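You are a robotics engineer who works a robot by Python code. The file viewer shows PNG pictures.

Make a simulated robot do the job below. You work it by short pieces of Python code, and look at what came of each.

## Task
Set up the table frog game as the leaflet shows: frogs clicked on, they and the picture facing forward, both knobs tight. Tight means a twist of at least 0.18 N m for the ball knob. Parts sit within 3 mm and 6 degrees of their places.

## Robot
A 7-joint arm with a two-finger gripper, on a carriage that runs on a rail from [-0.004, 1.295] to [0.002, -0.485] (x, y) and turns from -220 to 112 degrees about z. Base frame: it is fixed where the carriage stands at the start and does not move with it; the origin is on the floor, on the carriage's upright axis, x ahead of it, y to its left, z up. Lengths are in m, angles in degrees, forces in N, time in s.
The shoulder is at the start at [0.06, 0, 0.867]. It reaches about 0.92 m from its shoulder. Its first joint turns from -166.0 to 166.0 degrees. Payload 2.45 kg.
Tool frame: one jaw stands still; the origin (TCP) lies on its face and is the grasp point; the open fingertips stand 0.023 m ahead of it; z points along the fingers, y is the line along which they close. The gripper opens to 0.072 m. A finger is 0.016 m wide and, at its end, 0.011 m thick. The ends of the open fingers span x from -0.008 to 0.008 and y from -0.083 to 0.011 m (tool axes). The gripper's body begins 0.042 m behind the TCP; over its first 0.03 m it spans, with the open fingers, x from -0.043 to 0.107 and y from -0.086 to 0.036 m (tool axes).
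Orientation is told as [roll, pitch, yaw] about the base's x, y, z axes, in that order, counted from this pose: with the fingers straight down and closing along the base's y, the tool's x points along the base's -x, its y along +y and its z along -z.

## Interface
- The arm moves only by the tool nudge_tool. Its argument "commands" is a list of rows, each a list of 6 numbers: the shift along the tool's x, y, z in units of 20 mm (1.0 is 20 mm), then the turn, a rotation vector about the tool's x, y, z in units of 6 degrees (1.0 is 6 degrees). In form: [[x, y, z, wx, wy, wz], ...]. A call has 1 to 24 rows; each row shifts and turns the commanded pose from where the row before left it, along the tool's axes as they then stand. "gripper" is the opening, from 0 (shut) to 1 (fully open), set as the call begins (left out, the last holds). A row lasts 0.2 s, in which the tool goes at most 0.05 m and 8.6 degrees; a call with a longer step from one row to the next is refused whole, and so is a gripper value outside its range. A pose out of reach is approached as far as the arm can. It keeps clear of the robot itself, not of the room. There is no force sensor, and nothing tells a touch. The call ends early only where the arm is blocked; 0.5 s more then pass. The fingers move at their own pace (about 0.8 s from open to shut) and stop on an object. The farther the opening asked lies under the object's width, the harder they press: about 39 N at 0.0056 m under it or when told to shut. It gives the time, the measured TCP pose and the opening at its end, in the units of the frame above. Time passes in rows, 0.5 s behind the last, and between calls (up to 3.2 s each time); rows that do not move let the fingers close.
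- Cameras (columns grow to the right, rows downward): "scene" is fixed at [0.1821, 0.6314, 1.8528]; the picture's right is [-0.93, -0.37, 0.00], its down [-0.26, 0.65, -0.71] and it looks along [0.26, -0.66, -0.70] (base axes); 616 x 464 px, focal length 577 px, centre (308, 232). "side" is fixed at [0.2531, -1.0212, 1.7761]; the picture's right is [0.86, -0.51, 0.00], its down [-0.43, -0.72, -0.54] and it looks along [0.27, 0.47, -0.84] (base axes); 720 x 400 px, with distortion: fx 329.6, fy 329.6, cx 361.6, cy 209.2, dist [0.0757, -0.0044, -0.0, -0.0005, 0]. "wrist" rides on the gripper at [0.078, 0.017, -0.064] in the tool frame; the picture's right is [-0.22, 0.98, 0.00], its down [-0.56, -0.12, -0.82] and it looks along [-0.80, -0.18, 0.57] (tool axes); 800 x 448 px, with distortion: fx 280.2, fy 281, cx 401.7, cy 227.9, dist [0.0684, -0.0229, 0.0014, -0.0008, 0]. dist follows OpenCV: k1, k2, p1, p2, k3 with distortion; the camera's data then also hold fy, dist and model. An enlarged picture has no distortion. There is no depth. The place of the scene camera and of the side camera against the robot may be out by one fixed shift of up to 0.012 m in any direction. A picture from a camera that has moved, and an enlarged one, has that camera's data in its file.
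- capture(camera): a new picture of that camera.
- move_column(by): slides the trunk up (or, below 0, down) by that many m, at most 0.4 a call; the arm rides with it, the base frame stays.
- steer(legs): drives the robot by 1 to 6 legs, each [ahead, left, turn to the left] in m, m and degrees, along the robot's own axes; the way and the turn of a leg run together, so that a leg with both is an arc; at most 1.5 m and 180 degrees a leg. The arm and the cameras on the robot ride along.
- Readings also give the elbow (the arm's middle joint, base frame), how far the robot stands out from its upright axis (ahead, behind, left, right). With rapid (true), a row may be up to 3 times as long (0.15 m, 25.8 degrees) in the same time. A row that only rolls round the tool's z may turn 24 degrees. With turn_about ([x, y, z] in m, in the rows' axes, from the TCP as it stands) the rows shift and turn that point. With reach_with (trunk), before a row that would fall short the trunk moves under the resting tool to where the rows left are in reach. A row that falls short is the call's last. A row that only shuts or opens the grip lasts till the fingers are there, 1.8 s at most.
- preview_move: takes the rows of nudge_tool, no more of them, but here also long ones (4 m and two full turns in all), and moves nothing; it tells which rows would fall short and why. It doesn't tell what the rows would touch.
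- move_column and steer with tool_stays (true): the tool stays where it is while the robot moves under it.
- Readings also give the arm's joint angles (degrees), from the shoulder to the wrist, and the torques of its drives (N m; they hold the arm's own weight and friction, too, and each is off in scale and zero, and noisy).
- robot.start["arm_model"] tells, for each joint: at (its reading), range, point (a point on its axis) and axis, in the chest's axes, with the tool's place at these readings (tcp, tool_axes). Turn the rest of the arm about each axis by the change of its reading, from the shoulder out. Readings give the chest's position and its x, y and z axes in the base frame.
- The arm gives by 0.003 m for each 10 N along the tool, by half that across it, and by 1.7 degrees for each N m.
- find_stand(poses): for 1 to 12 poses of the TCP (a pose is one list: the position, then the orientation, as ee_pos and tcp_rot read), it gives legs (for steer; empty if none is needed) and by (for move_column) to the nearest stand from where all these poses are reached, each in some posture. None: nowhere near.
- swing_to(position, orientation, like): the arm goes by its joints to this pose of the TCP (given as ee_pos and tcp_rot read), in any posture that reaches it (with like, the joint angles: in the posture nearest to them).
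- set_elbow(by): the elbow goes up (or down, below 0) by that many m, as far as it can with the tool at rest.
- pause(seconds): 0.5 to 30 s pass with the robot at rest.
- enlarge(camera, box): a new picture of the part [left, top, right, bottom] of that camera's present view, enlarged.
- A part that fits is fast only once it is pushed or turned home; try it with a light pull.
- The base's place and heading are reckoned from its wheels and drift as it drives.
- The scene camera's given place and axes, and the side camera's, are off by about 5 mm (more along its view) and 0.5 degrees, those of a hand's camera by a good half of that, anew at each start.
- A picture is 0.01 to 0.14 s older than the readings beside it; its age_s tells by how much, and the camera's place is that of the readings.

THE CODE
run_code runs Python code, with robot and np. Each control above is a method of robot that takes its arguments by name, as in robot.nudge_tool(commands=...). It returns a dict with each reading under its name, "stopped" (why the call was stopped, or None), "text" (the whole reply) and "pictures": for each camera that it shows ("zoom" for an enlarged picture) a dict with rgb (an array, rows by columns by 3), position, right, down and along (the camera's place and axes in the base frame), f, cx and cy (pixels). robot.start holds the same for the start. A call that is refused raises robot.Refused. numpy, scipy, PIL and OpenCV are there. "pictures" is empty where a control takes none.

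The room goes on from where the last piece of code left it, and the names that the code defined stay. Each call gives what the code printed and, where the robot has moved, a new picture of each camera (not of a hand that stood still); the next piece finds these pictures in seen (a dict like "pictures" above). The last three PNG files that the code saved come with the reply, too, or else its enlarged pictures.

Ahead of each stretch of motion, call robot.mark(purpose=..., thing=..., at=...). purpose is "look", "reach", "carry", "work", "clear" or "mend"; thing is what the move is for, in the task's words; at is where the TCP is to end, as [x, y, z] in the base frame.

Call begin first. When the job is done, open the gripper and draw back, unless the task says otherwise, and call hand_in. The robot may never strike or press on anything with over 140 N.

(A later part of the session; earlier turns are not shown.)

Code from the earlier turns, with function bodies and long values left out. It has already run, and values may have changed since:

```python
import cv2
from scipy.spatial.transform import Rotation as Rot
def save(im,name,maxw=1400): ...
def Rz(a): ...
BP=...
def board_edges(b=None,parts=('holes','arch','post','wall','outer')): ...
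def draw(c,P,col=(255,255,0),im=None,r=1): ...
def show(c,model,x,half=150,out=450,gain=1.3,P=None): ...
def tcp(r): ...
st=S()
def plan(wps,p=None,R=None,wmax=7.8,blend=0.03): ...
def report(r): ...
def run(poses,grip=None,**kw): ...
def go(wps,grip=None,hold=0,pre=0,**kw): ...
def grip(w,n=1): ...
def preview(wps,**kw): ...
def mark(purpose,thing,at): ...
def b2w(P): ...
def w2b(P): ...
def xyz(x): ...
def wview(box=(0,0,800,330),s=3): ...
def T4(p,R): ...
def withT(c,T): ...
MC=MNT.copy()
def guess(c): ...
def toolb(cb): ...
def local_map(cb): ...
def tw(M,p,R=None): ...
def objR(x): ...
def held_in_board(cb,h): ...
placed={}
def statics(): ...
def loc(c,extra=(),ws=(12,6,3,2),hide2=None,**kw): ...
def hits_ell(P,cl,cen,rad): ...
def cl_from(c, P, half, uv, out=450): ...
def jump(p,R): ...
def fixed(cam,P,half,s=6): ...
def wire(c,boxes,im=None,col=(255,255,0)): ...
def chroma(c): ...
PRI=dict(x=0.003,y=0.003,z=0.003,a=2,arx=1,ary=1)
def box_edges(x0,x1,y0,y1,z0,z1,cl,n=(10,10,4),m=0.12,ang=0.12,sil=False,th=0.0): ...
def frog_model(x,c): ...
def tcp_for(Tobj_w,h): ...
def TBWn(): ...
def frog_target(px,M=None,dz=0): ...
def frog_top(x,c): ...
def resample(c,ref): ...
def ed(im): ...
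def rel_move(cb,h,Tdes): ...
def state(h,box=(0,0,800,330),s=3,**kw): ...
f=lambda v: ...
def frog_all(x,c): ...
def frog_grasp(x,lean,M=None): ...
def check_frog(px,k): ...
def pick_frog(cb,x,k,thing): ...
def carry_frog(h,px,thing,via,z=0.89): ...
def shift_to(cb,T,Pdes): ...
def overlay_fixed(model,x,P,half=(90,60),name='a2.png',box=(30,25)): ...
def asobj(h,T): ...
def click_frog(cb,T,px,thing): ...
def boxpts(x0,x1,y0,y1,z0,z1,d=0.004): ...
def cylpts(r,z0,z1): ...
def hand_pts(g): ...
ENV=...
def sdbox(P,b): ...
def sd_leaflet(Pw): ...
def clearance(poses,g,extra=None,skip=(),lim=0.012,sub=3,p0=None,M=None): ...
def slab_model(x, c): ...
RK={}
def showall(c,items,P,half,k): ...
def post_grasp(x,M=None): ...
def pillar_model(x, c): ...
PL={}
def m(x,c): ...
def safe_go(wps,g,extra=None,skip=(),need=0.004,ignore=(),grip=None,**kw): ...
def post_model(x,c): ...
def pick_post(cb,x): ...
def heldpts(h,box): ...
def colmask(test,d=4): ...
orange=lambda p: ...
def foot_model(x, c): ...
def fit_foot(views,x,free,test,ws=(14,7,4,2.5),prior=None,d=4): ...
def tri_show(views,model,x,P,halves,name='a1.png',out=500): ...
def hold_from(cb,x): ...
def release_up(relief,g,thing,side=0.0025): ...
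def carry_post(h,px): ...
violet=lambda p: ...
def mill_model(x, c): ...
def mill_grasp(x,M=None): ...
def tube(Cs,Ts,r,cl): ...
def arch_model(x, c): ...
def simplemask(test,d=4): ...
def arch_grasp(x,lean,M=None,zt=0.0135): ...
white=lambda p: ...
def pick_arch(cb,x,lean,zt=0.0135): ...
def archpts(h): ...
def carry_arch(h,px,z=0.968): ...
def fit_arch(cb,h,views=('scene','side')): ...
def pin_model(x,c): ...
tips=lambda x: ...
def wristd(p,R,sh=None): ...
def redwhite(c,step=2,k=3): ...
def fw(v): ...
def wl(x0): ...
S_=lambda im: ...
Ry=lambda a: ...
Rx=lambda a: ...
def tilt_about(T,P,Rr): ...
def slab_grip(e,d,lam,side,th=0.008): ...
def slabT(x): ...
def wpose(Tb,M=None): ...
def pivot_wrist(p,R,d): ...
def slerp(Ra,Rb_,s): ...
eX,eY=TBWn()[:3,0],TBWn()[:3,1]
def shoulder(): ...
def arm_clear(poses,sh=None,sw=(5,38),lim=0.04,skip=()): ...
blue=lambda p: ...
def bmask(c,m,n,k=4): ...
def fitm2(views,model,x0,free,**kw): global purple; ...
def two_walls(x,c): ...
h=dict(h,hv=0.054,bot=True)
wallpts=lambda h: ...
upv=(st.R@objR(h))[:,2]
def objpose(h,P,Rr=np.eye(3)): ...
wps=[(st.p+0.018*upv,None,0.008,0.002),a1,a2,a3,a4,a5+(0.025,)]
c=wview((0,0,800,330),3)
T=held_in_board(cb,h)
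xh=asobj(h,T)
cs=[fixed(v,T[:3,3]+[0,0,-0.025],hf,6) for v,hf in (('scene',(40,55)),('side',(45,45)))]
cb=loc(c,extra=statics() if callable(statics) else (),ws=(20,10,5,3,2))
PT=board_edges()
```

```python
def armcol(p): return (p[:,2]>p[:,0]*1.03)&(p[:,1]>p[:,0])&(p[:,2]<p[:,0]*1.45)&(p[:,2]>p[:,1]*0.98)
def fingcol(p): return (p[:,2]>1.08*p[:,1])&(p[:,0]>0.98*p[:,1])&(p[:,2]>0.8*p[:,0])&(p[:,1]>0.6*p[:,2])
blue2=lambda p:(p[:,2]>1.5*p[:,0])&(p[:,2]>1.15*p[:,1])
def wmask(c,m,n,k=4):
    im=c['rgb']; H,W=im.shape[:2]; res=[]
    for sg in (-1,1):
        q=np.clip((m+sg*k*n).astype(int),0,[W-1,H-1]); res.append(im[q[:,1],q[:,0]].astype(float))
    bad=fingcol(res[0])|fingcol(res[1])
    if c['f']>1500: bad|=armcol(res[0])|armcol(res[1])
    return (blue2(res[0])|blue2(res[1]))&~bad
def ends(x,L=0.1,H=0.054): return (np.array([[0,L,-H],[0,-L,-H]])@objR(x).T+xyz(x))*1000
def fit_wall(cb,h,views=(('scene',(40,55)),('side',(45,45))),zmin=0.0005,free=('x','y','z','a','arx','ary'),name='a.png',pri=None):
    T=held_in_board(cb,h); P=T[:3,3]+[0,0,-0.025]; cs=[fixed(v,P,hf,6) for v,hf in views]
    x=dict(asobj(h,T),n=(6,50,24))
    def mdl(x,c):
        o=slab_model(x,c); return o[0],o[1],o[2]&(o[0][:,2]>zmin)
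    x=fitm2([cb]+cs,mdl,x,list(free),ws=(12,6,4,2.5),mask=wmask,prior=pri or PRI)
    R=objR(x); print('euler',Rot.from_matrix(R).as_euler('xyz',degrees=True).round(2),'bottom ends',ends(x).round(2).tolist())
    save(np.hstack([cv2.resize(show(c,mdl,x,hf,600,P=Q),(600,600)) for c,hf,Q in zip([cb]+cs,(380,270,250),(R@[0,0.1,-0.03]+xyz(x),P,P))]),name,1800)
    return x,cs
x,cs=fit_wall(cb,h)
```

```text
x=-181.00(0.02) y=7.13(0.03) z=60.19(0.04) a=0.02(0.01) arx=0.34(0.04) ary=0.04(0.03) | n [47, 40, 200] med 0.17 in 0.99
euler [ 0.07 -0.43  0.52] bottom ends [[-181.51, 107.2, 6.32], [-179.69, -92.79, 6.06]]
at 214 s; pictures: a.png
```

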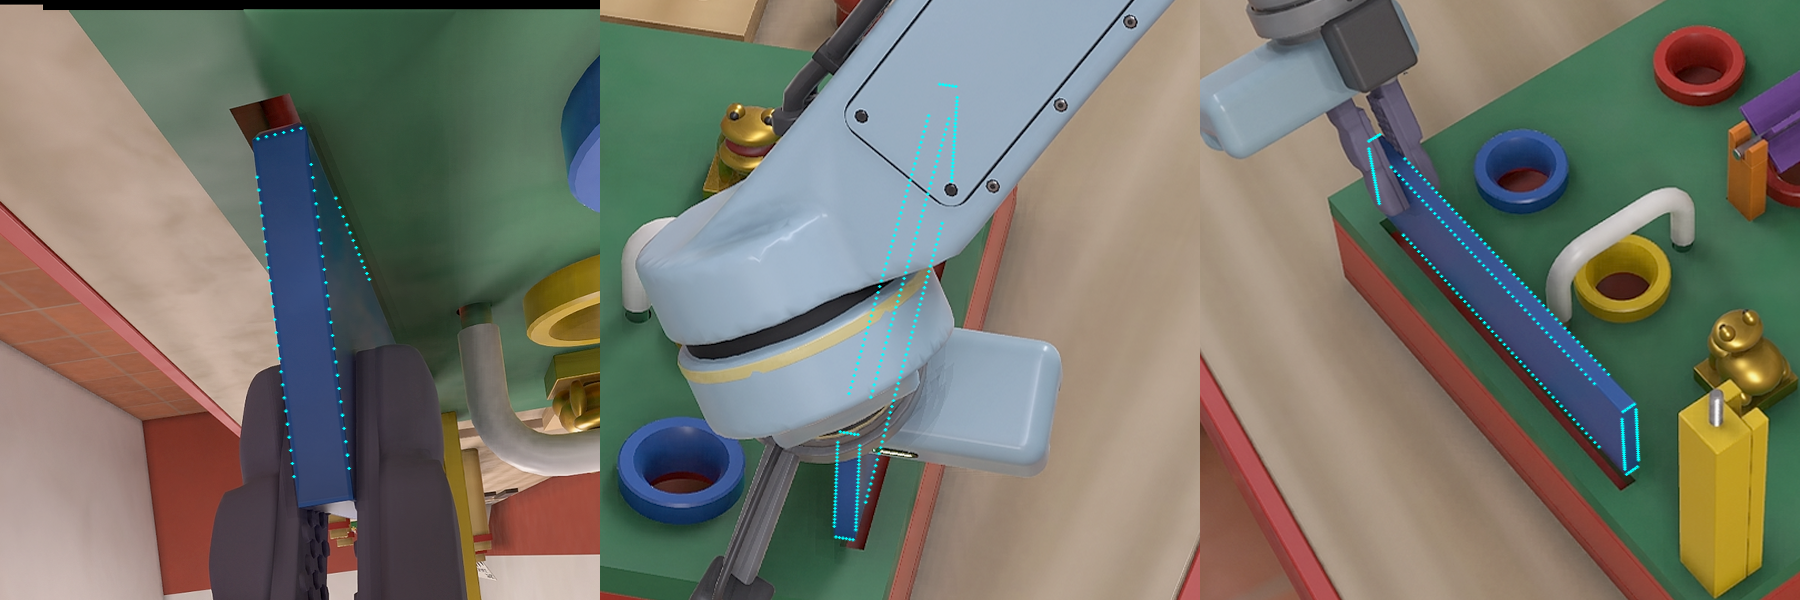

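```python
h=hold_from(cb,x)
t1,R1=rel_move(cb,h,T4([-0.184,0.005,0.054+0.002],np.eye(3)))
run([(t1,R1)])
def look_wall(h,**kw):
    c=wview((200,0,800,260),3); cb=loc(c,extra=statics(),ws=(20,10,5,3,2)); x,cs=fit_wall(cb,h,**kw); return cb,x,cs
cb,x,cs=look_wall(h)
```

```text
t=214.3 tcp [ 0.4993 -0.3186  0.8822] [-0.4, -34.2, -81.9] err mm [ 0.4 -0.3 -1.5] deg [-0.1 -0.1  0. ] grip 0.0081 q [-35.9, 42.3, -5.4, 106.8, -52.0, 60.8, 124.5] chest [0.0012, -0.4813, 1.0146] 
locate d mm [ 0.11 -0.56 -0.22] deg [0.01 0.39 0.28] sd [0.02 0.02 0.03] n [46, 85, 0, 96, 0, 0, 82] med 0.18 in 0.93
x=-184.17(0.03) y=5.37(0.05) z=55.67(0.06) a=0.02(0.01) arx=0.13(0.06) ary=-0.16(0.04) | n [41, 43, 196] med 0.26 in 0.92
euler [ 0.15 -0.1   0.02] bottom ends [[-184.12, 105.52, 1.94], [-184.04, -94.48, 1.4]]
at 214 s; pictures: scene, wrist, side, a.png
```

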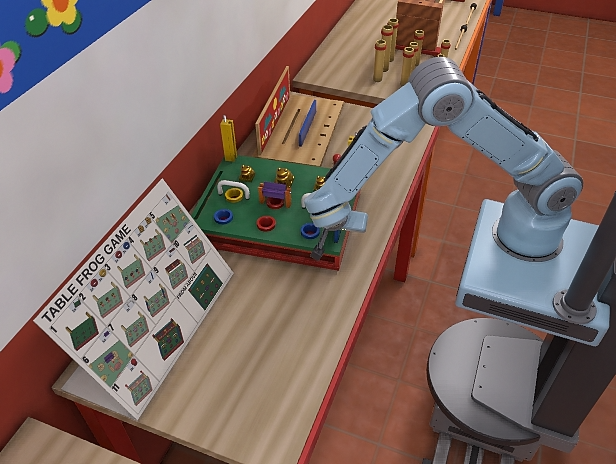

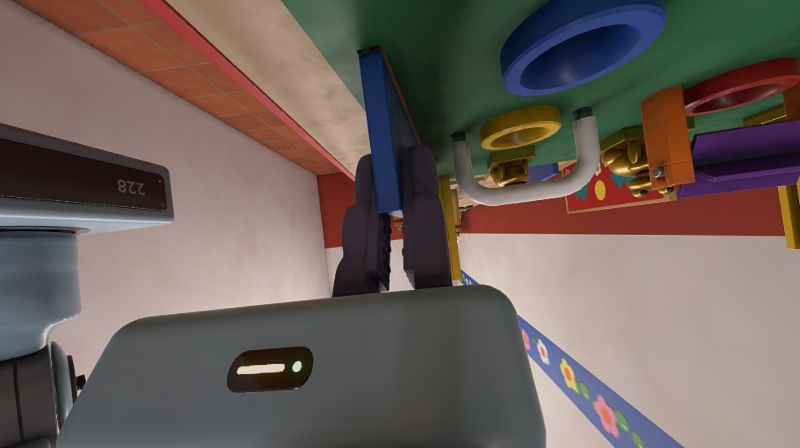

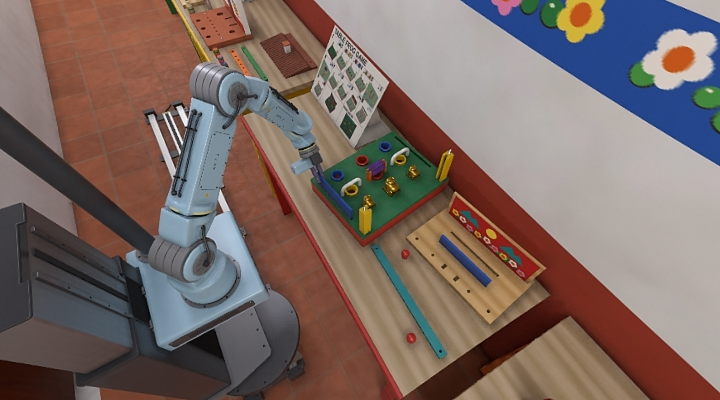

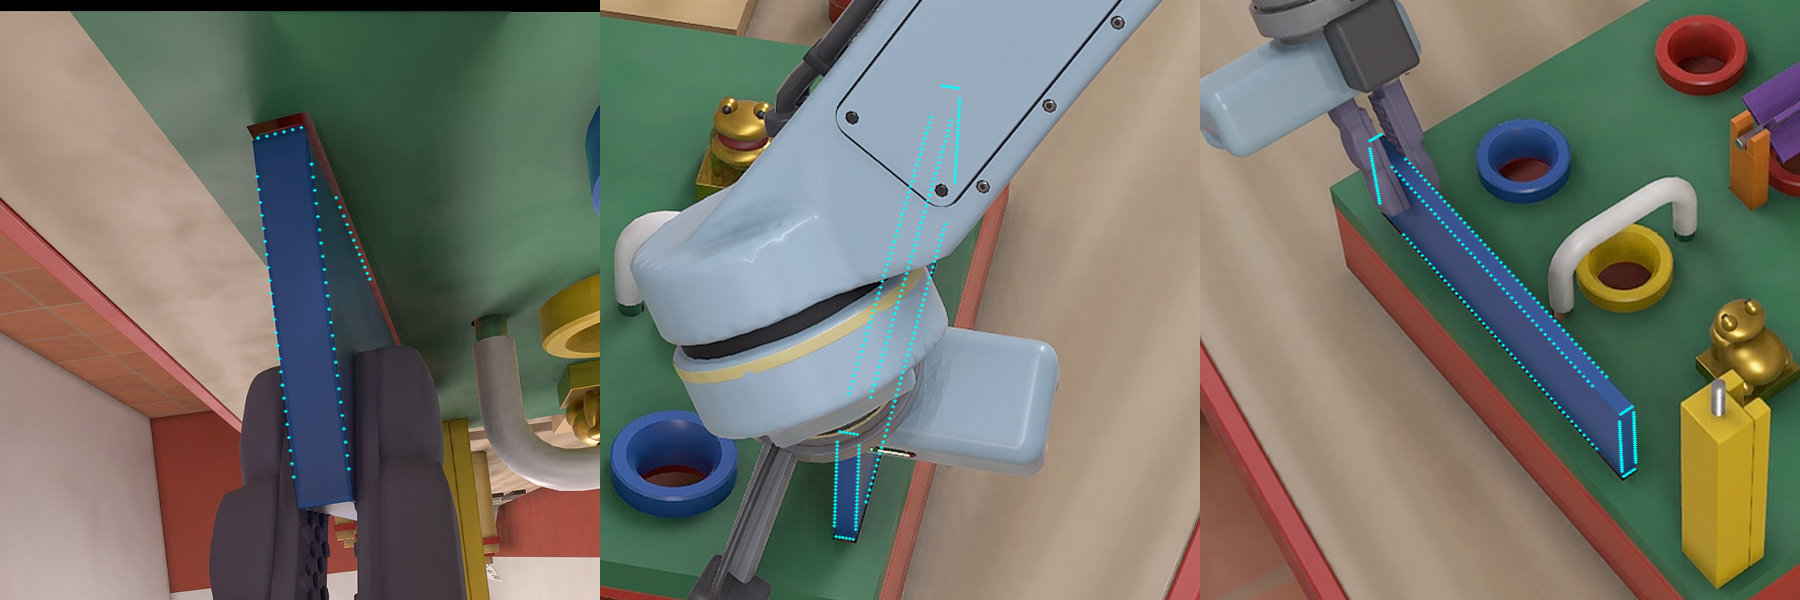

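```python
d=local_map(cb)[:3,:3]@[0.0001,-0.0005,0]
run([(st.p+d+[0,0,-0.001],st.R),(st.p+d+[0,0,-0.0055],st.R)]); print(st.last['joint torques'])
cb,x,cs=look_wall(h)
```

```text
t=215.2 tcp [ 0.4984 -0.3183  0.8771] [-0.4, -34.3, -81.8] err mm [-0.6  0.5 -1.1] deg [-0.2 -0.2 -0.1] grip 0.0081 q [-35.9, 42.9, -5.5, 106.9, -52.0, 60.2, 125.0] chest [0.001, -0.4813, 1.0147] 
[0.93, -26.9, -1.17, -3.61, -0.55, 0.51, -0.01]
locate d mm [ 0.87 -0.17 -1.39] deg [-0.    0.25  0.3 ] sd [0.02 0.02 0.03] n [45, 86, 0, 97, 0, 0, 83] med 0.17 in 0.94
x=-183.83(0.04) y=4.81(0.06) z=51.33(0.11) a=-0.02(0.01) arx=-0.05(0.05) ary=0.16(0.05) | n [36, 29, 142] med 0.14 in 0.99
euler [-0.07  0.24  0.01] bottom ends [[-184.07, 104.75, -2.78], [-184.04, -95.25, -2.55]]
at 215 s; pictures: scene, wrist, side, a.png
```

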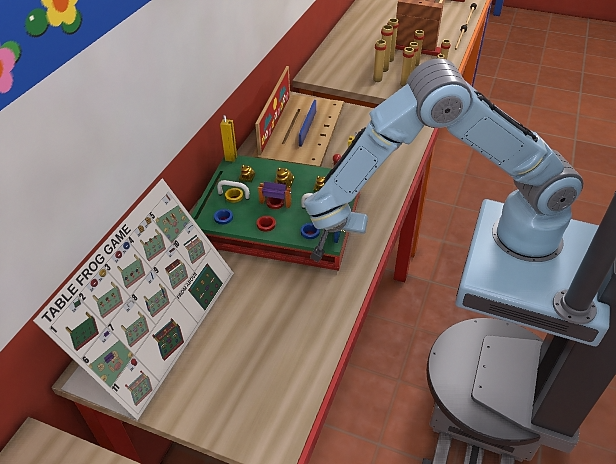

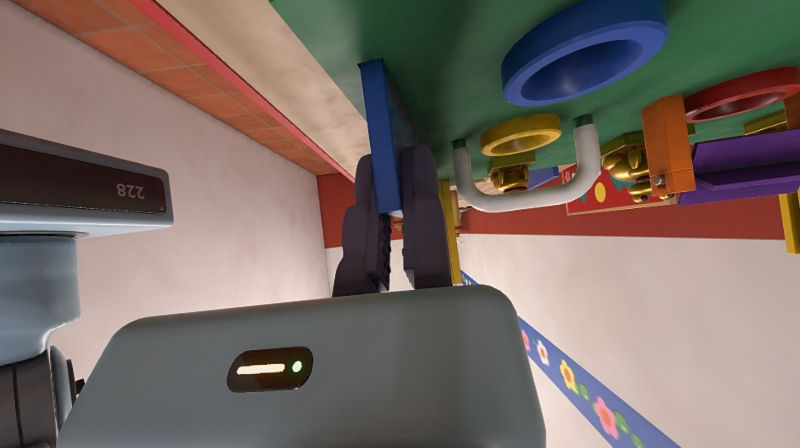

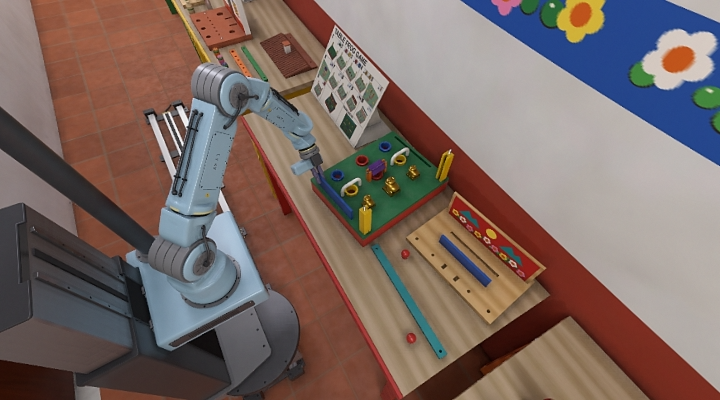

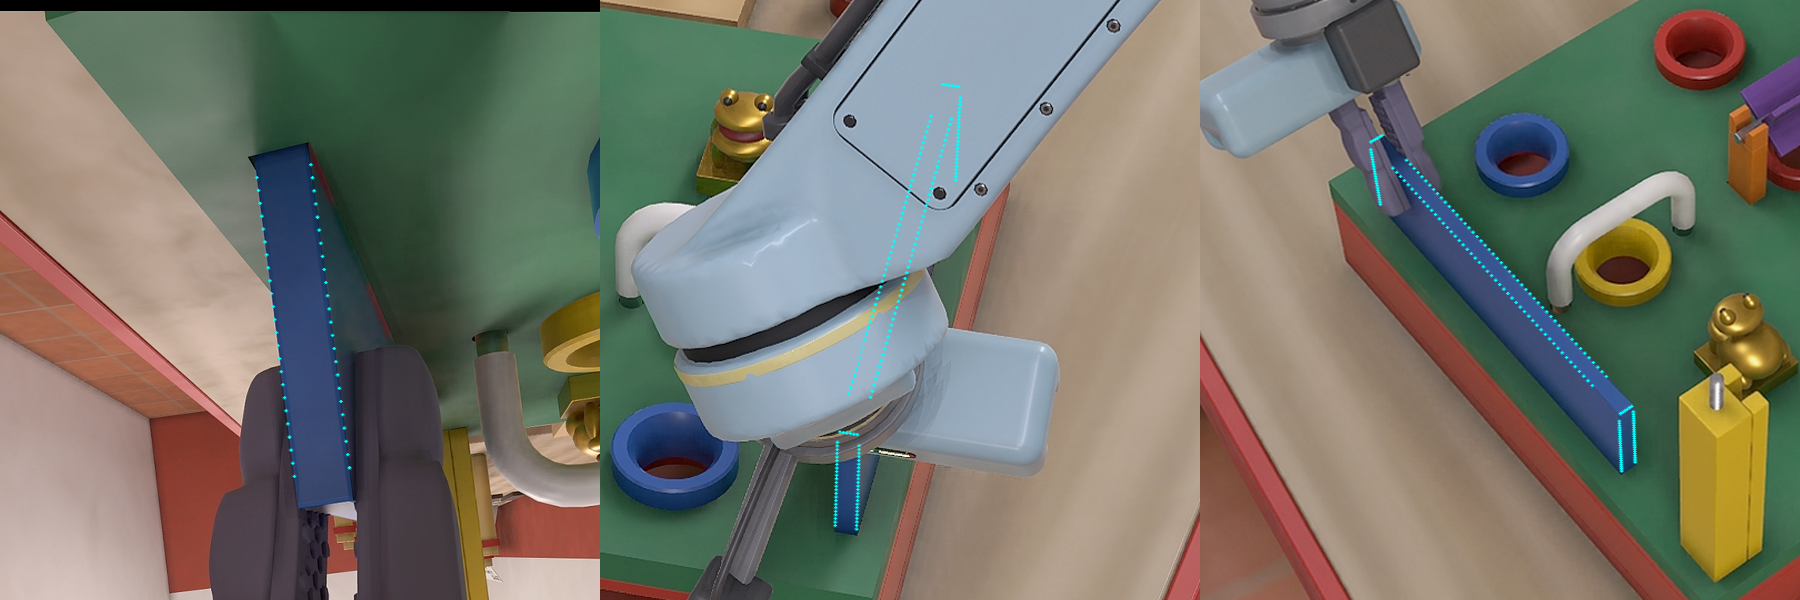

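```python
p2=st.p+[0,0,-0.0113-0.0025]; mark('work','side wall',p2)
go([(p2,None,0.005)]); print(st.last['joint torques'])
cb,x,cs=look_wall(h)
```

```text
t=216.3 tcp [ 0.5002 -0.3191  0.8671] [-0.4, -34.1, -81.8] err mm [ 1.2 -0.3  2.7] deg [-0.2 -0.  -0.1] grip 0.0081 q [-35.9, 44.1, -5.6, 106.8, -51.9, 59.0, 126.1] chest [0.001, -0.4821, 1.0156] 
[0.47, -18.2, -0.38, -2.88, 0.28, -0.39, 0.0]
locate d mm [-0.68 -0.85 -1.56] deg [-0.05  0.35  0.3 ] sd [0.02 0.02 0.02] n [54, 82, 0, 95, 0, 0, 94] med 0.15 in 0.94
x=-184.16(0.04) y=4.78(0.06) z=41.23(0.12) a=0.02(0.01) arx=-0.03(0.06) ary=-0.05(0.05) | n [27, 24, 133] med 0.13 in 0.98
euler [0.07 0.01 0.02] bottom ends [[-184.2, 104.84, -12.65], [-184.14, -95.16, -12.89]]
at 216 s; pictures: scene, wrist, side, a.png
```

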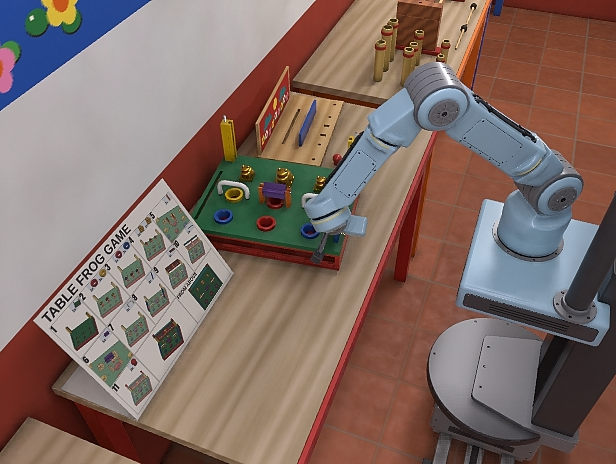

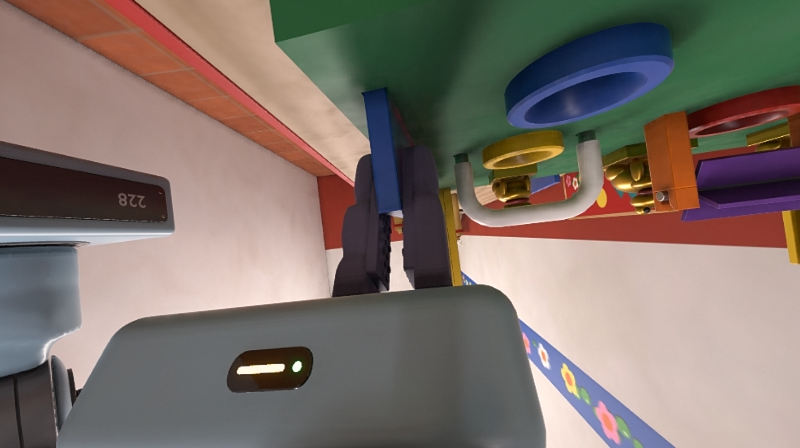

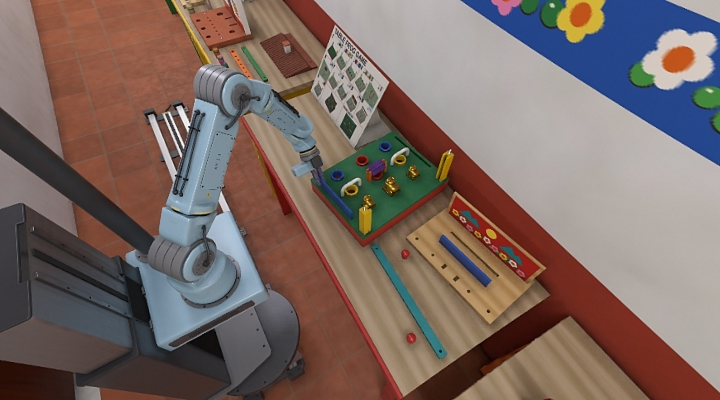

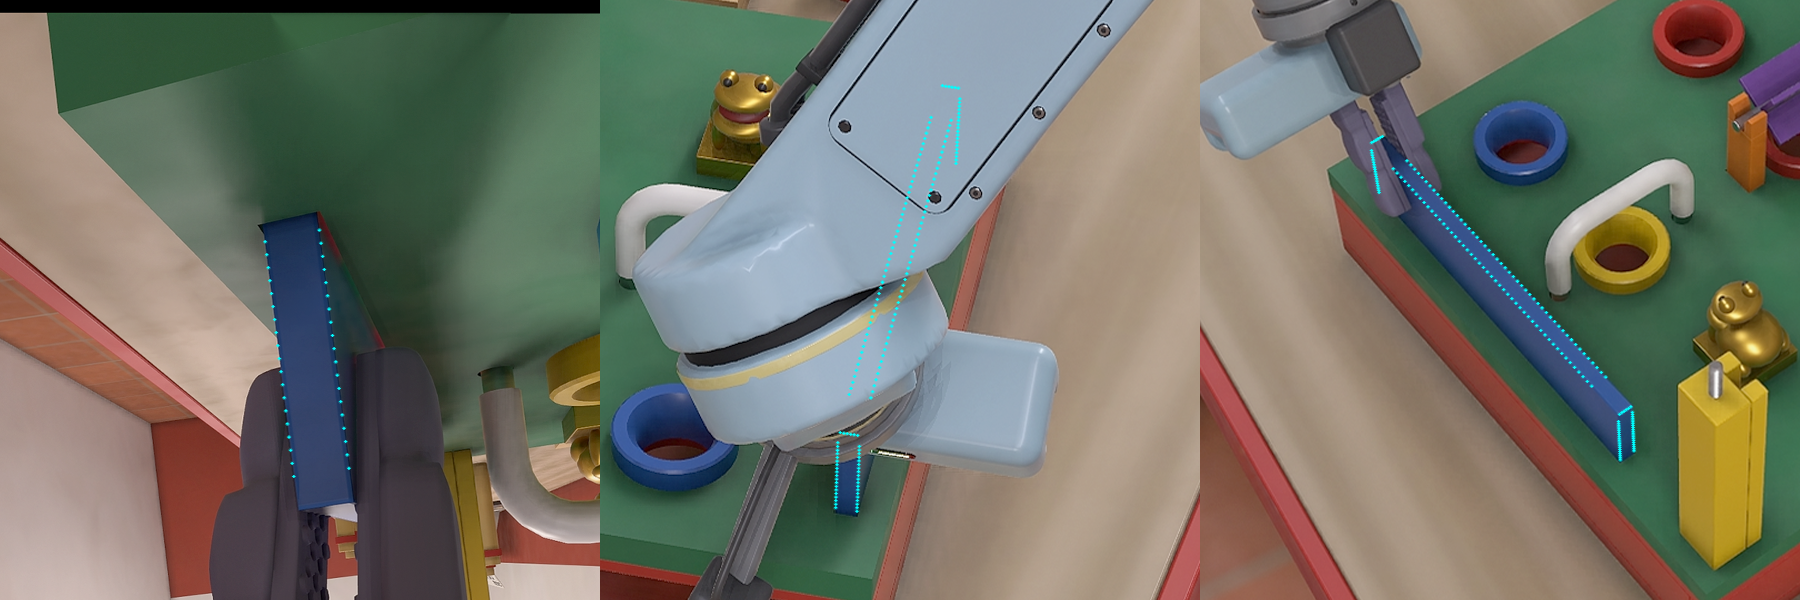

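```python
ENV['wallR']=(-0.188,-0.180,-0.095,0.105,0,0.041)
HW=0.055
def far_pose(theta,s,off=0.0):
    """wall pose (board) tilted by theta toward the robot, near face through the slot's near edge (+off), s in along the wall"""
    Rr=Ry(-theta); E=np.array([0.1795+off,0.005,0]); return T4(E+Rr@[0.004,0,HW-s],Rr)
x=dict(RK['wall2'])
for e,lam,th in ((0.045,12,18.5),(0.05,14,18),(0.055,16,17.5),(0.06,18,17),(0.065,12,17.5)):
    G=slab_grip(e,0.013,lam,-90); p,R=wpose(slabT(x)@G); print(e,lam,th,'pick %.4f'%wristd(p,R),end=' '); clearance([(p,R)],0.022,skip=('wall2',),p0=(p+[0,0,0.03],R),lim=0.025)
    p,R=wpose(far_pose(th,0.0045)@G); W=p-0.1816*R[:,2]; sh=np.array([0.0612,W[1],1.016]); print('    far %.4f'%wristd(p,R,sh),W.round(3),end=' ')
    clearance([(p,R),pivot_wrist(p,R,0.02*eX)],0.016,p0=(p+[0,0,0.03],R),lim=0.04); arm_clear([(p,R)],sh)
```

```text
0.045 12 18.5 pick 0.7322 clearance: all > 25 mm | rows 1
    far 0.7295 [ 0.79  -0.275  1.057] clearance: cam-leaflet 11.9@2, mov-ring11 19.9@1, mov-board 27.3@1, mov-ring10 28.6@1, mov-archL 36.2@1, fix-board 36.5@1, fix-archL 39.4@1 | rows 2
arm: all > 40 mm | max wrist 0.7295
0.05 14 18 pick 0.7271 clearance: all > 25 mm | rows 1
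    far 0.7302 [ 0.79  -0.263  1.056] clearance: cam-leaflet 4.2@2, mov-ring11 19.8@1, mov-board 27.3@1, mov-ring10 32.4@1, fix-board 36.3@1, wrist-leaflet 38.0@2 | rows 2
arm: all > 40 mm | max wrist 0.7302
0.055 16 17.5 pick 0.7222 clearance: all > 25 mm | rows 1
    far 0.7309 [ 0.791 -0.251  1.055] clearance: cam-leaflet -3.4@2, mov-ring11 20.0@1, mov-board 27.3@1, wrist-leaflet 30.7@1, fix-board 36.1@1, mov-ring10 36.6@1 | rows 2
arm: fore-leaflet 37@1 | max wrist 0.7309
0.06 18 17 pick 0.7174 clearance: all > 25 mm | rows 1
    far 0.7317 [ 0.792 -0.239  1.054] clearance: cam-leaflet -10.7@2, mov-ring11 20.1@1, wrist-leaflet 24.9@1, mov-board 27.4@1, fix-board 35.8@1 | rows 2
arm: fore-leaflet 35@1 | max wrist 0.7317
0.065 12 17.5 pick 0.7237 clearance: all > 25 mm | rows 1
    far 0.7306 [ 0.791 -0.255  1.058] clearance: cam-leaflet -8.1@2, mov-ring11 20.3@1, mov-board 27.9@1, wrist-leaflet 35.2@1, fix-board 36.6@1 | rows 2
arm: fore-leaflet 39@1 | max wrist 0.7306
at 216 s; pictures: none, as the robot has not moved
```

```python
for e,lam,th in ((0.025,20,19.5),(0.028,18,19.3),(0.03,16,19.2),(0.03,20,19.3)):
    G=slab_grip(e,0.013,lam,-90); x=dict(RK['wall2']); p,R=wpose(tilt_about(slabT(x),[x['x'],x['y'],-0.057],Ry(-2.5))@G); print(e,lam,th,'pick %.4f'%wristd(p,R),end=' '); clearance([(p,R)],0.022,skip=('wall2',),p0=(p+[0,0,0.03],R),lim=0.025)
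    p,R=wpose(far_pose(th,0.0045)@G); W=p-0.1816*R[:,2]; sh=np.array([0.0612,W[1],1.016]); print('    far %.4f'%wristd(p,R,sh),W.round(3),end=' ')
    clearance([(p,R),pivot_wrist(p,R,0.02*eX)],0.016,p0=(p+[0,0,0.03],R),lim=0.04); arm_clear([(p,R)],sh)
Lf=np.array([w2b(q) for q in np.linspace([0.716,-0.172,0.76],[0.865,-0.172,1.025],40)])
ims=[]
for v,hf in (('scene',(70,70)),('side',(60,60))):
    c=fixed(v,Lf[20],hf,3); ims.append(cv2.resize(draw(c,Lf,(0,255,255)),(700,700)))
save(np.hstack(ims),'a.png')
```

```text
0.025 20 19.5 pick 0.7202 clearance: all > 25 mm | rows 1
    far 0.7267 [ 0.787 -0.268  1.049] clearance: mov-archL 16.5@1, mov-ring10 21.0@1, fix-archL 22.0@1, cam-leaflet 22.1@2, mov-board 25.8@1, mov-ring11 29.7@1, body-archL 31.7@2, fix-board 35.4@1, wrist-leaflet 39.0@2 | rows 2
arm: all > 40 mm | max wrist 0.7267
0.028 18 19.3 pick 0.7217 clearance: all > 25 mm | rows 1
    far 0.7273 [ 0.788 -0.271  1.051] clearance: mov-archL 19.4@1, cam-leaflet 21.4@2, mov-ring10 21.8@1, fix-archL 24.4@1, mov-board 26.1@1, mov-ring11 27.5@1, body-archL 32.5@2, fix-board 35.7@1 | rows 2
arm: all > 40 mm | max wrist 0.7273
0.03 16 19.2 pick 0.7237 clearance: all > 25 mm | rows 1
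    far 0.7278 [ 0.788 -0.276  1.053] clearance: mov-archL 21.3@1, cam-leaflet 21.7@2, mov-ring10 22.2@1, fix-archL 26.1@1, mov-ring11 26.2@1, mov-board 26.4@1, body-archL 32.4@2, fix-board 36.0@1 | rows 2
arm: all > 40 mm | max wrist 0.7278
0.03 20 19.3 pick 0.7180 clearance: all > 25 mm | rows 1
    far 0.7267 [ 0.787 -0.263  1.049] clearance: cam-leaflet 17.2@2, mov-archL 21.5@1, mov-ring10 22.4@1, mov-board 25.9@1, mov-ring11 26.0@1, fix-archL 26.1@1, fix-board 35.5@1, body-archL 36.0@2, wrist-leaflet 37.5@1 | rows 2
arm: all > 40 mm | max wrist 0.7267
at 216 s; pictures: a.png
```

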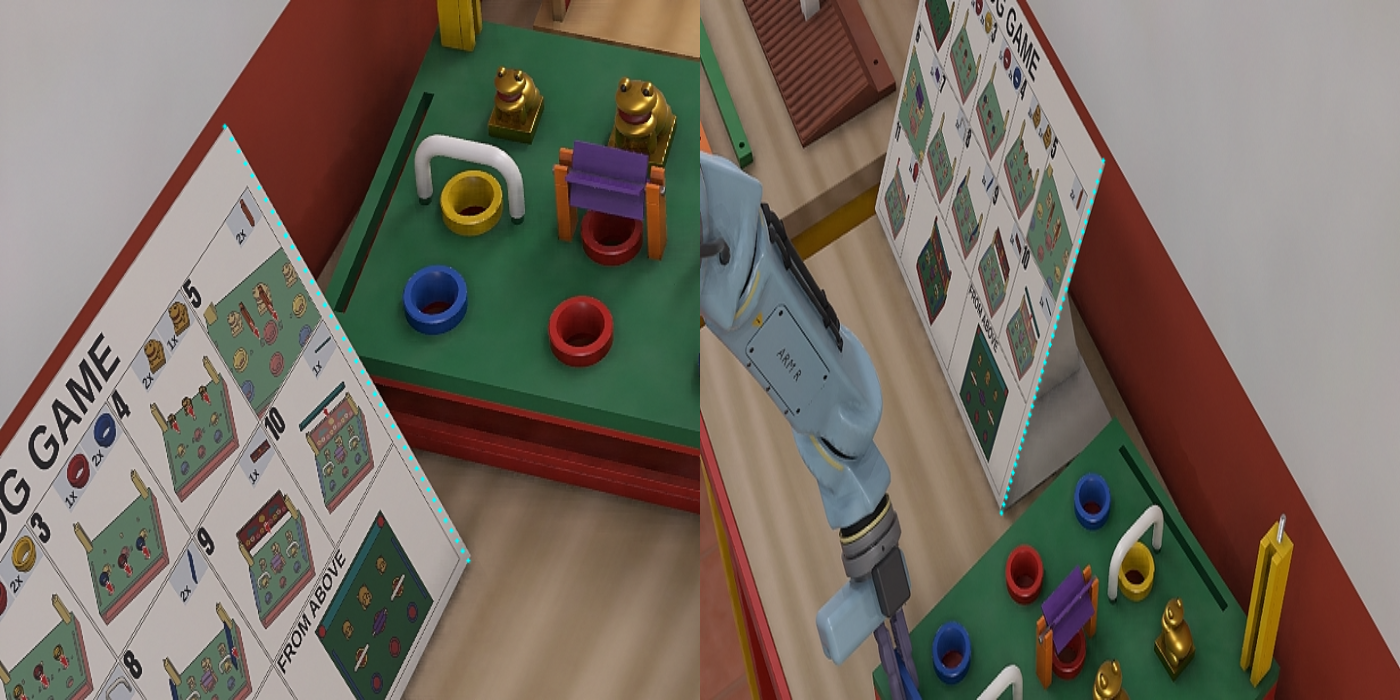

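```python
G2=slab_grip(0.028,0.013,18,-90); x=dict(RK['wall2'],x=RK['wall2']['x']-0.002,y=RK['wall2']['y']-0.001)
g,R=wpose(tilt_about(slabT(x),[x['x'],x['y'],-0.057],Ry(-2))@G2)
gd,Rd=pivot_wrist(g,R,0.0045*eX); hov=gd+[0,0,0.03]
p0=st.p+[0,0,0.003]; p1=p0+0.0025*st.R[:,1]
wps=[(p1,None,0.004,0.001),(p1+[0,0,0.03],None,0.015),(p1+[0.015,-0.01,0.085],None),(np.r_[b2w([-0.04,-0.12,0])[:2],0.965],slerp(st.R,Rd,0.5)),(hov+[-0.008,0.03,0.085],Rd),(hov,Rd,0.03)]
ps=plan(wps,p=p0,blend=0.035); b=clearance(ps,0.022,skip=('wallR',),lim=0.025); arm_clear(ps+[(g,R)]); r=preview(wps,blend=0.035)
assert min(v[0] for v in b.values())>0.008 and 'every row' in r['text']
release_up(0.003,0.022,'side wall')
mark('reach','side wall',g)
go(wps,blend=0.035)
c=wview((0,0,800,330),3); cb=withT(c,guess(c)); VW2b=cb
x0=dict(x,lx=0.008,ly=0.2,hv=0.043,ary=0,a=-0.35,n=(4,60,14))
xw=fitm2([cb],slab_model,x0,['x','y','z'],ws=(25,12,6),mask=wmask,prior=PRI)
xw=fitm2([cb],slab_model,xw,['x','y','z','a'],ws=(6,3),mask=wmask,prior=PRI)
save(show(cb,slab_model,xw,(400,400),900,P=[0.012,-0.35,-0.02]),'a.png',1500)
```

```text
clearance: fix-board 12.8@1, mov-board 13.6@1, fix-wall2 15.0@20, mov-wall2 17.5@20 | rows 20
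arm: all > 40 mm | max wrist 0.7247
20 rows: every row is in reach
t=216.7 tcp [ 0.5003 -0.319   0.8672] [-0.4, -34.2, -81.7] err mm [ 1.3 -0.2 -0.2] deg [-0.2 -0.1 -0.2] grip 0.0081 q [-35.9, 44.0, -5.6, 106.8, -51.8, 59.1, 126.0] chest [0.0014, -0.4819, 1.0152] 
t=217.3 tcp [ 0.4994 -0.3205  0.8657] [-0.4, -34.2, -81.7] err mm [ 0.4 -1.7 -1.7] deg [-0.2 -0.1 -0.2] grip 0.0219 q [-35.8, 44.2, -5.7, 106.9, -51.9, 58.7, 126.3] chest [0.001, -0.4824, 1.0151] 
t=221.8 tcp [ 0.7669 -0.762   0.86  ] [3.9, -18.4, -82.7] err mm [-0.2  1.5 -0.8] deg [-0.4 -0.4 -0. ] grip 0.0219 q [18.6, 74.6, 1.4, 31.6, -38.7, 74.6, 49.6] chest [0.001, -0.4824, 1.0151] 
x=11.22(0.06) y=-422.74(1.44) z=-5.85(0.21) | n [69] med 0.32 in 0.83
x=11.41(0.03) y=-422.73(0.90) z=-5.42(0.10) a=-0.27(0.01) | n [72] med 0.05 in 1.00
at 222 s; pictures: scene, wrist, side, a.png
```

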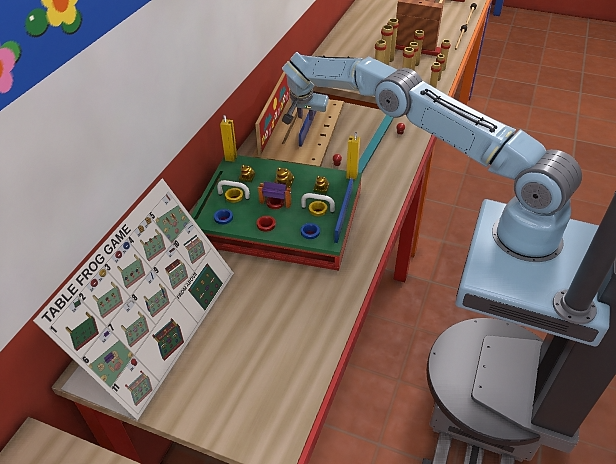

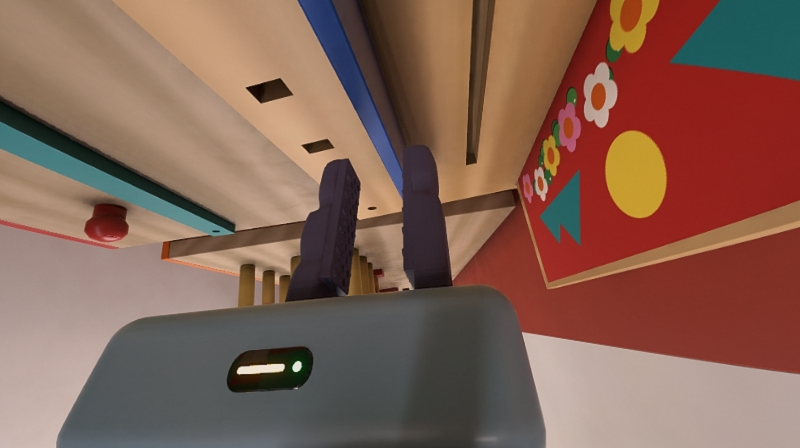

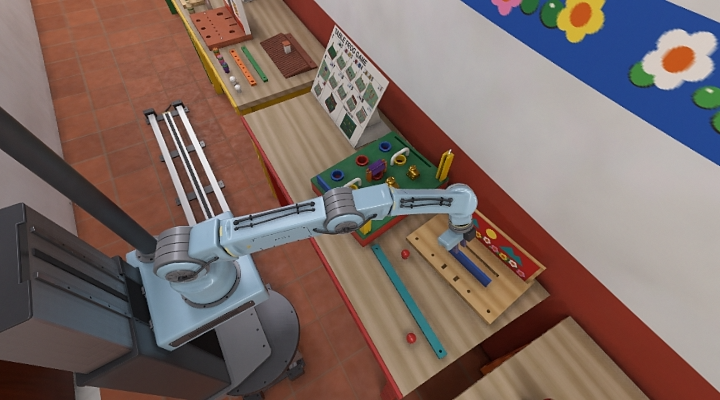

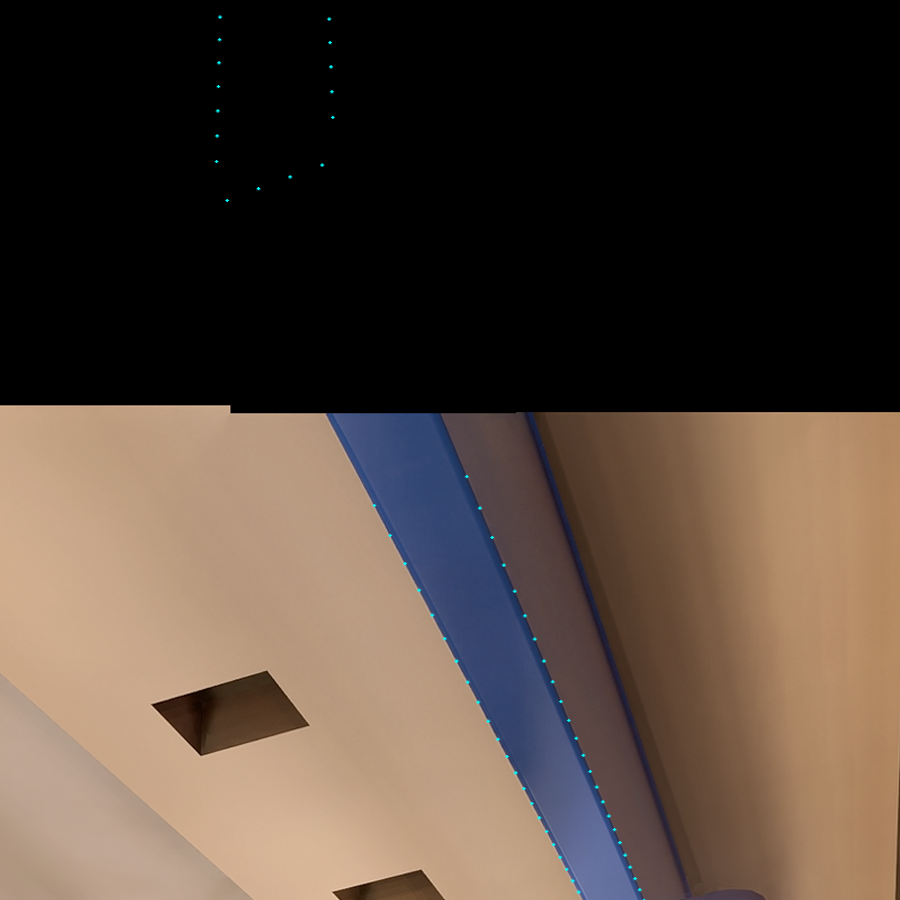

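```python
xw=fitm2([cb],slab_model,dict(xw,z=-0.0074,y=-0.4232),['x','lx','a'],ws=(6,3),mask=wmask,prior=PRI)
M=local_map(cb)
g,R=wpose(T4([0,0,0.0002],np.eye(3))@tilt_about(slabT(xw),[xw['x'],xw['y'],-0.057],Ry(-2))@G2,M)
gd,Rd=pivot_wrist(g,R,0.003*eX)
go([(gd+[0,0,0.012],Rd,0.015),(gd,Rd,0.010),(g,R,0.006)],blend=0.003); grip(0.001)
h=asobj(dict(xw,n=(4,60,14),hv=HW,bot=True,lx=0.0081),np.linalg.inv(G2))
c=wview((280,0,480,260),4); ct=withT(c,MC)
save(show(ct,slab_model,h,(380,520),700,P=[0,-0.005,0.04]),'a.png'); print(st.last['joint torques'])
```

```text
x=10.86(0.01) lx=8.20(0.01) a=-0.27(0.01) | n [75] med 0.03 in 1.00
t=223.0 tcp [ 0.7614 -0.7667  0.8302] [2.2, -18.1, -82.6] err mm [ 1.1 -0.3  0.4] deg [-0.4 -0.3 -0. ] grip 0.0219 q [18.7, 76.9, 0.7, 31.8, -38.6, 73.4, 50.6] chest [0.001, -0.4824, 1.0151] 
t=223.8 tcp [ 0.7614 -0.7666  0.8302] [2.2, -18.1, -82.7] err mm [ 1.1 -0.2  0.4] deg [-0.4 -0.3  0.1] grip 0.0078 q [18.7, 76.9, 0.7, 31.8, -38.6, 73.5, 50.6] chest [0.001, -0.4824, 1.0151] 
[-0.11, -37.61, -0.27, -8.44, -0.44, -0.13, -0.12]
at 224 s; pictures: scene, wrist, side, a.png
```

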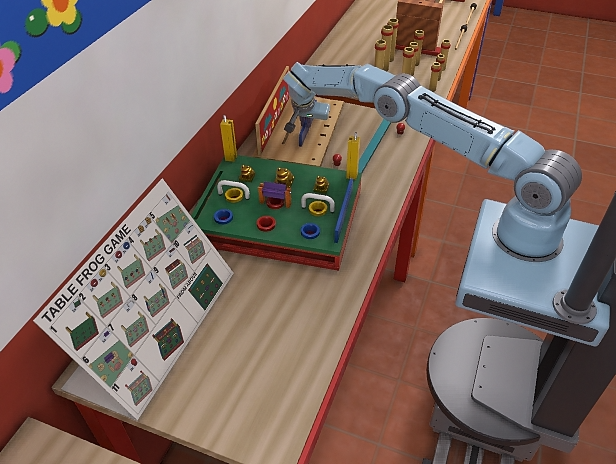

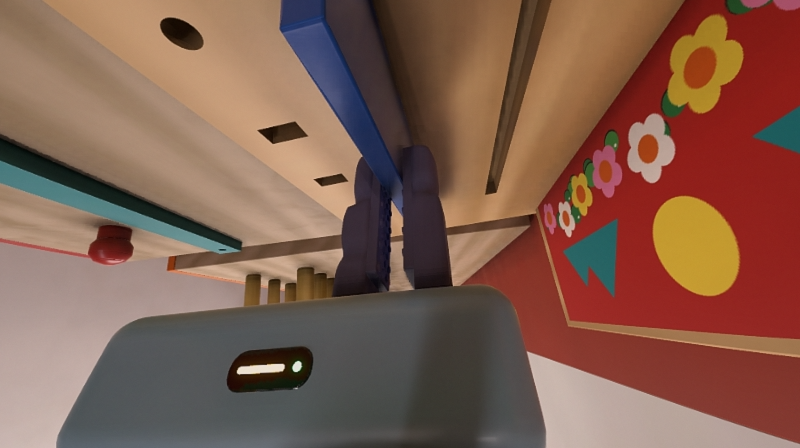

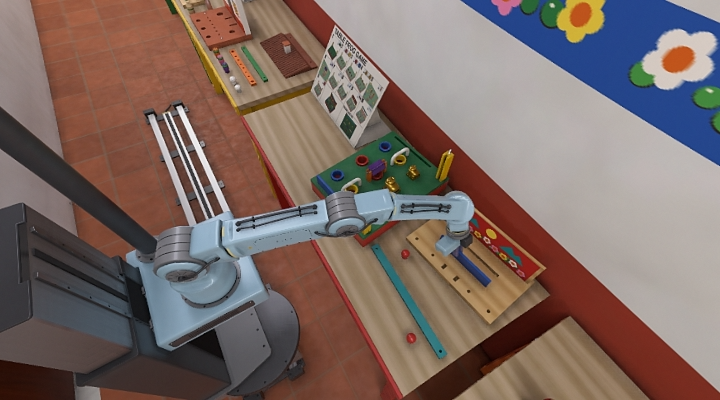

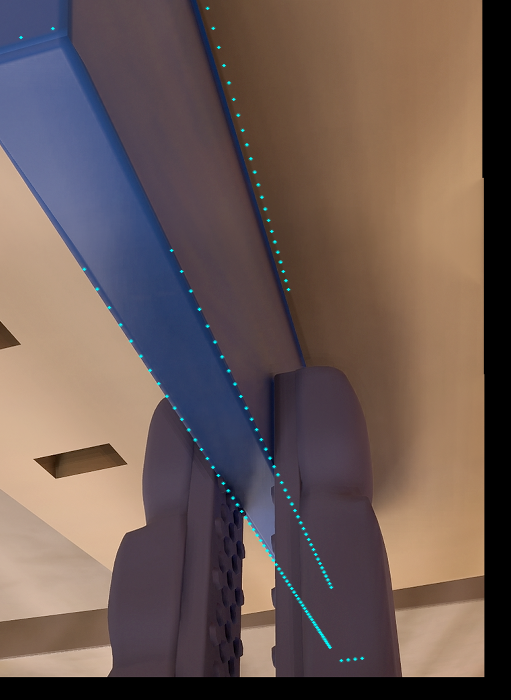

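```python
ENV.pop('wall2')
wallpts=lambda h:heldpts(h,(-.004,.004,-.1,.1,-HW,0))
upv=(st.R@objR(h))[:,2]
t,R=tcp_for(TBWn()@far_pose(19,0.004),h); mark('carry','side wall',t)
a1=objpose(h,[0.008,-0.41,0.09],Ry(-3)); a2=objpose(h,[0.02,-0.33,0.145],Ry(-6))
wps=[(st.p+0.018*upv,None,0.008,0.002),a1,a2]
ps=plan(wps,blend=0.04); b=clearance(ps+[(a2[0]+[0,0.21,0],a2[1])],0.008,wallpts(h),lim=0.025,sub=10); arm_clear(ps); r=preview(wps,blend=0.04); assert 'every row' in r['text']
assert all(v[0]>0.008 for k,v in b.items() if k[1] not in ('rack','table'))
run(ps)
def drive(left,turn=0):
    b0=np.array(st.last['robot x, y, heading']); p0,R0_=tcp(st.last); e=st.p-p0; dR=R0_.T@st.R
    r=robot.steer(legs=[[0,left,turn]]); print(r['text'][:400]); p1,R1=tcp(r); b1=np.array(r['robot x, y, heading'])
    Rr=Rz(b1[2]-b0[2]); st.p=np.r_[b1[:2],0]+Rr@(st.p-np.r_[b0[:2],0]); st.R=Rr@st.R; report(r); print(b0,b1); return r
drive(0.21);
```

```text
clearance: held-rack -9.2@1, held-table 6.7@1 | rows 9
arm: all > 40 mm | max wrist 0.7241
8 rows: every row is in reach
t=225.8 tcp [ 0.7588 -0.6711  0.9837] [6.5, -17.9, -83.6] err mm [ 0.8 -0.   0.4] deg [-0.2 -0.  -0. ] grip 0.0078 q [12.2, 57.2, 2.2, 48.6, -39.5, 74.8, 57.3] chest [0.0007, -0.4818, 1.0182] 
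clock: 227.7
ee_pos: [0.7591, -0.4622, 0.9837]
tcp_rot: [6.7, -18.0, -83.9]
grip_width: 0.0078
joint angles: [12.2, 57.1, 2.0, 48.9, -39.6, 74.4, 57.6]
joint torques: [-0.07, -35.53, -0.23, -8.52, -0.52, -0.15, 0.01]
elbow: [0.4159, -0.3502, 1.2054]
trunk travel left (down, up): [-0.501, 0.089]
robot x, y, heading: [0.0059, -0.2747, 0.1]
stands out: [0.789, 0.228, 1.779, 0.422]
chest position: [0.
t=227.7 tcp [ 0.7591 -0.4622  0.9837] [6.7, -18.0, -83.9] err mm [-2.1 -1.7  0.4] deg [-0.3 -0.1  0.4] grip 0.0078 q [12.2, 57.1, 2.0, 48.9, -39.6, 74.4, 57.6] chest [0.0017, -0.2738, 1.0184] 
[ 0.003 -0.484 -0.   ] [ 0.0059 -0.2747  0.1   ]
at 228 s; pictures: scene, wrist, side
```

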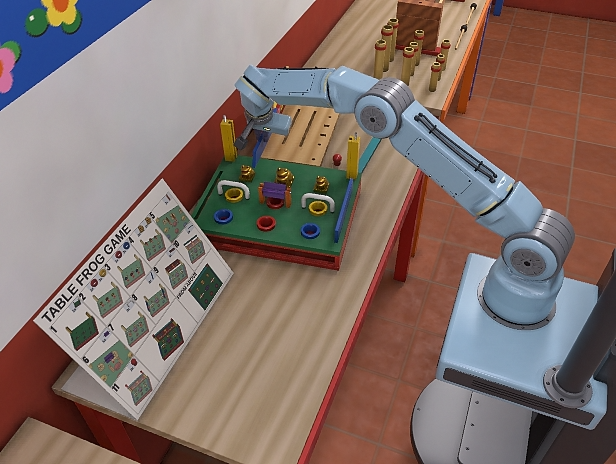

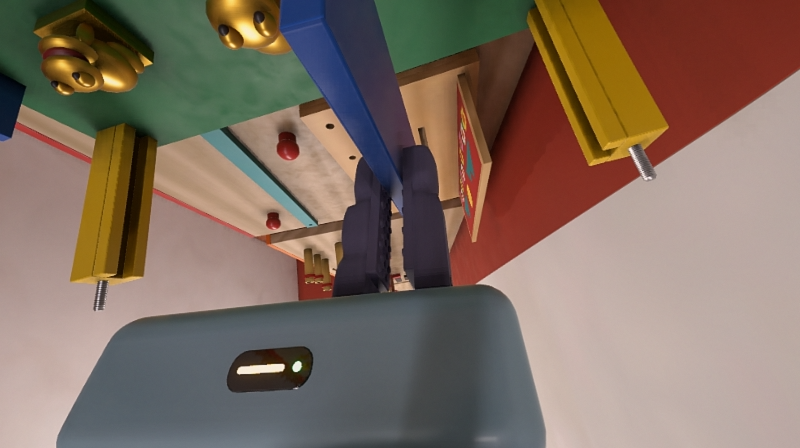

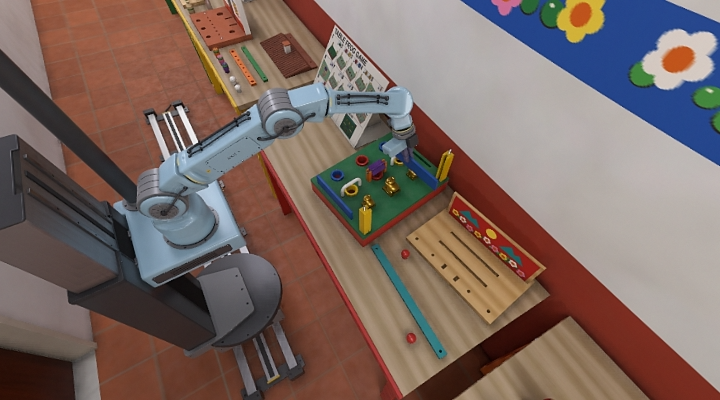

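```python
p,Rm_=tcp(st.last); st.p=p-[0.0005,0,0.0004]; st.R=Rm_@Rot.from_rotvec(np.radians([0.25,0.05,0])).as_matrix()
PIL_=[(pillar_model,PL[-1]),(pillar_model,PL[1])]
c=wview((0,0,800,330),3); cb=loc(c,extra=PIL_,ws=(20,10,5,3,2)); VBK=cb
T=held_in_board(cb,h); print(T[:3,3],Rot.from_matrix(T[:3,:3]).as_euler('xyz',degrees=True))
M=local_map(cb); print('map vs nominal',(tw(M,T[:3,3])[0]-b2w(T[:3,3]))*1000,Rot.from_matrix(M[:3,:3]).as_euler('xyz',degrees=True))
im=dict(cb,rgb=cb['rgb'].copy())
for m_,x_ in PIL_:
    o=m_(x_,cb); im['rgb']=draw(im,o[0][o[2]],(0,255,255))
save(im['rgb'],'a.png',1600)
TH=19
def far_tcp(s,off=0.0,th=None,M=None): return tcp_for((TBWn() if M is None else M)@far_pose(TH if th is None else th,s,off),h)
a1=objpose(h,[0.10,-0.02,0.142],Ry(-14)); a2=far_tcp(-0.075); a3=far_tcp(-0.012)
wps=[a1,a2,a3+(0.025,)]
ps=plan(wps,blend=0.03); clearance(ps,0.008,wallpts(h),lim=0.03); arm_clear(ps+[far_tcp(0.004)]); preview(wps,blend=0.03)
```

```text
locate d mm [ 2.76 -2.09  0.96] deg [-0.23 -0.59  0.27] sd [0.54 0.27 0.17] n [16, 174, 91] med 0.74 in 0.63
[ 0.0522 -0.124   0.1437] [-0.2737 -6.3506 -0.669 ]
map vs nominal [-1.5845  0.4047  1.2499] [0.2178 0.215  8.7939]
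clearance: held-archL 1.5@6, held-board 11.3@8, mov-archL 19.4@8, fix-archL 22.0@8, cam-leaflet 25.5@8 | rows 8
arm: all > 40 mm | max wrist 0.7277
8 rows: every row is in reach
at 228 s; pictures: scene, wrist, side, a.png
```

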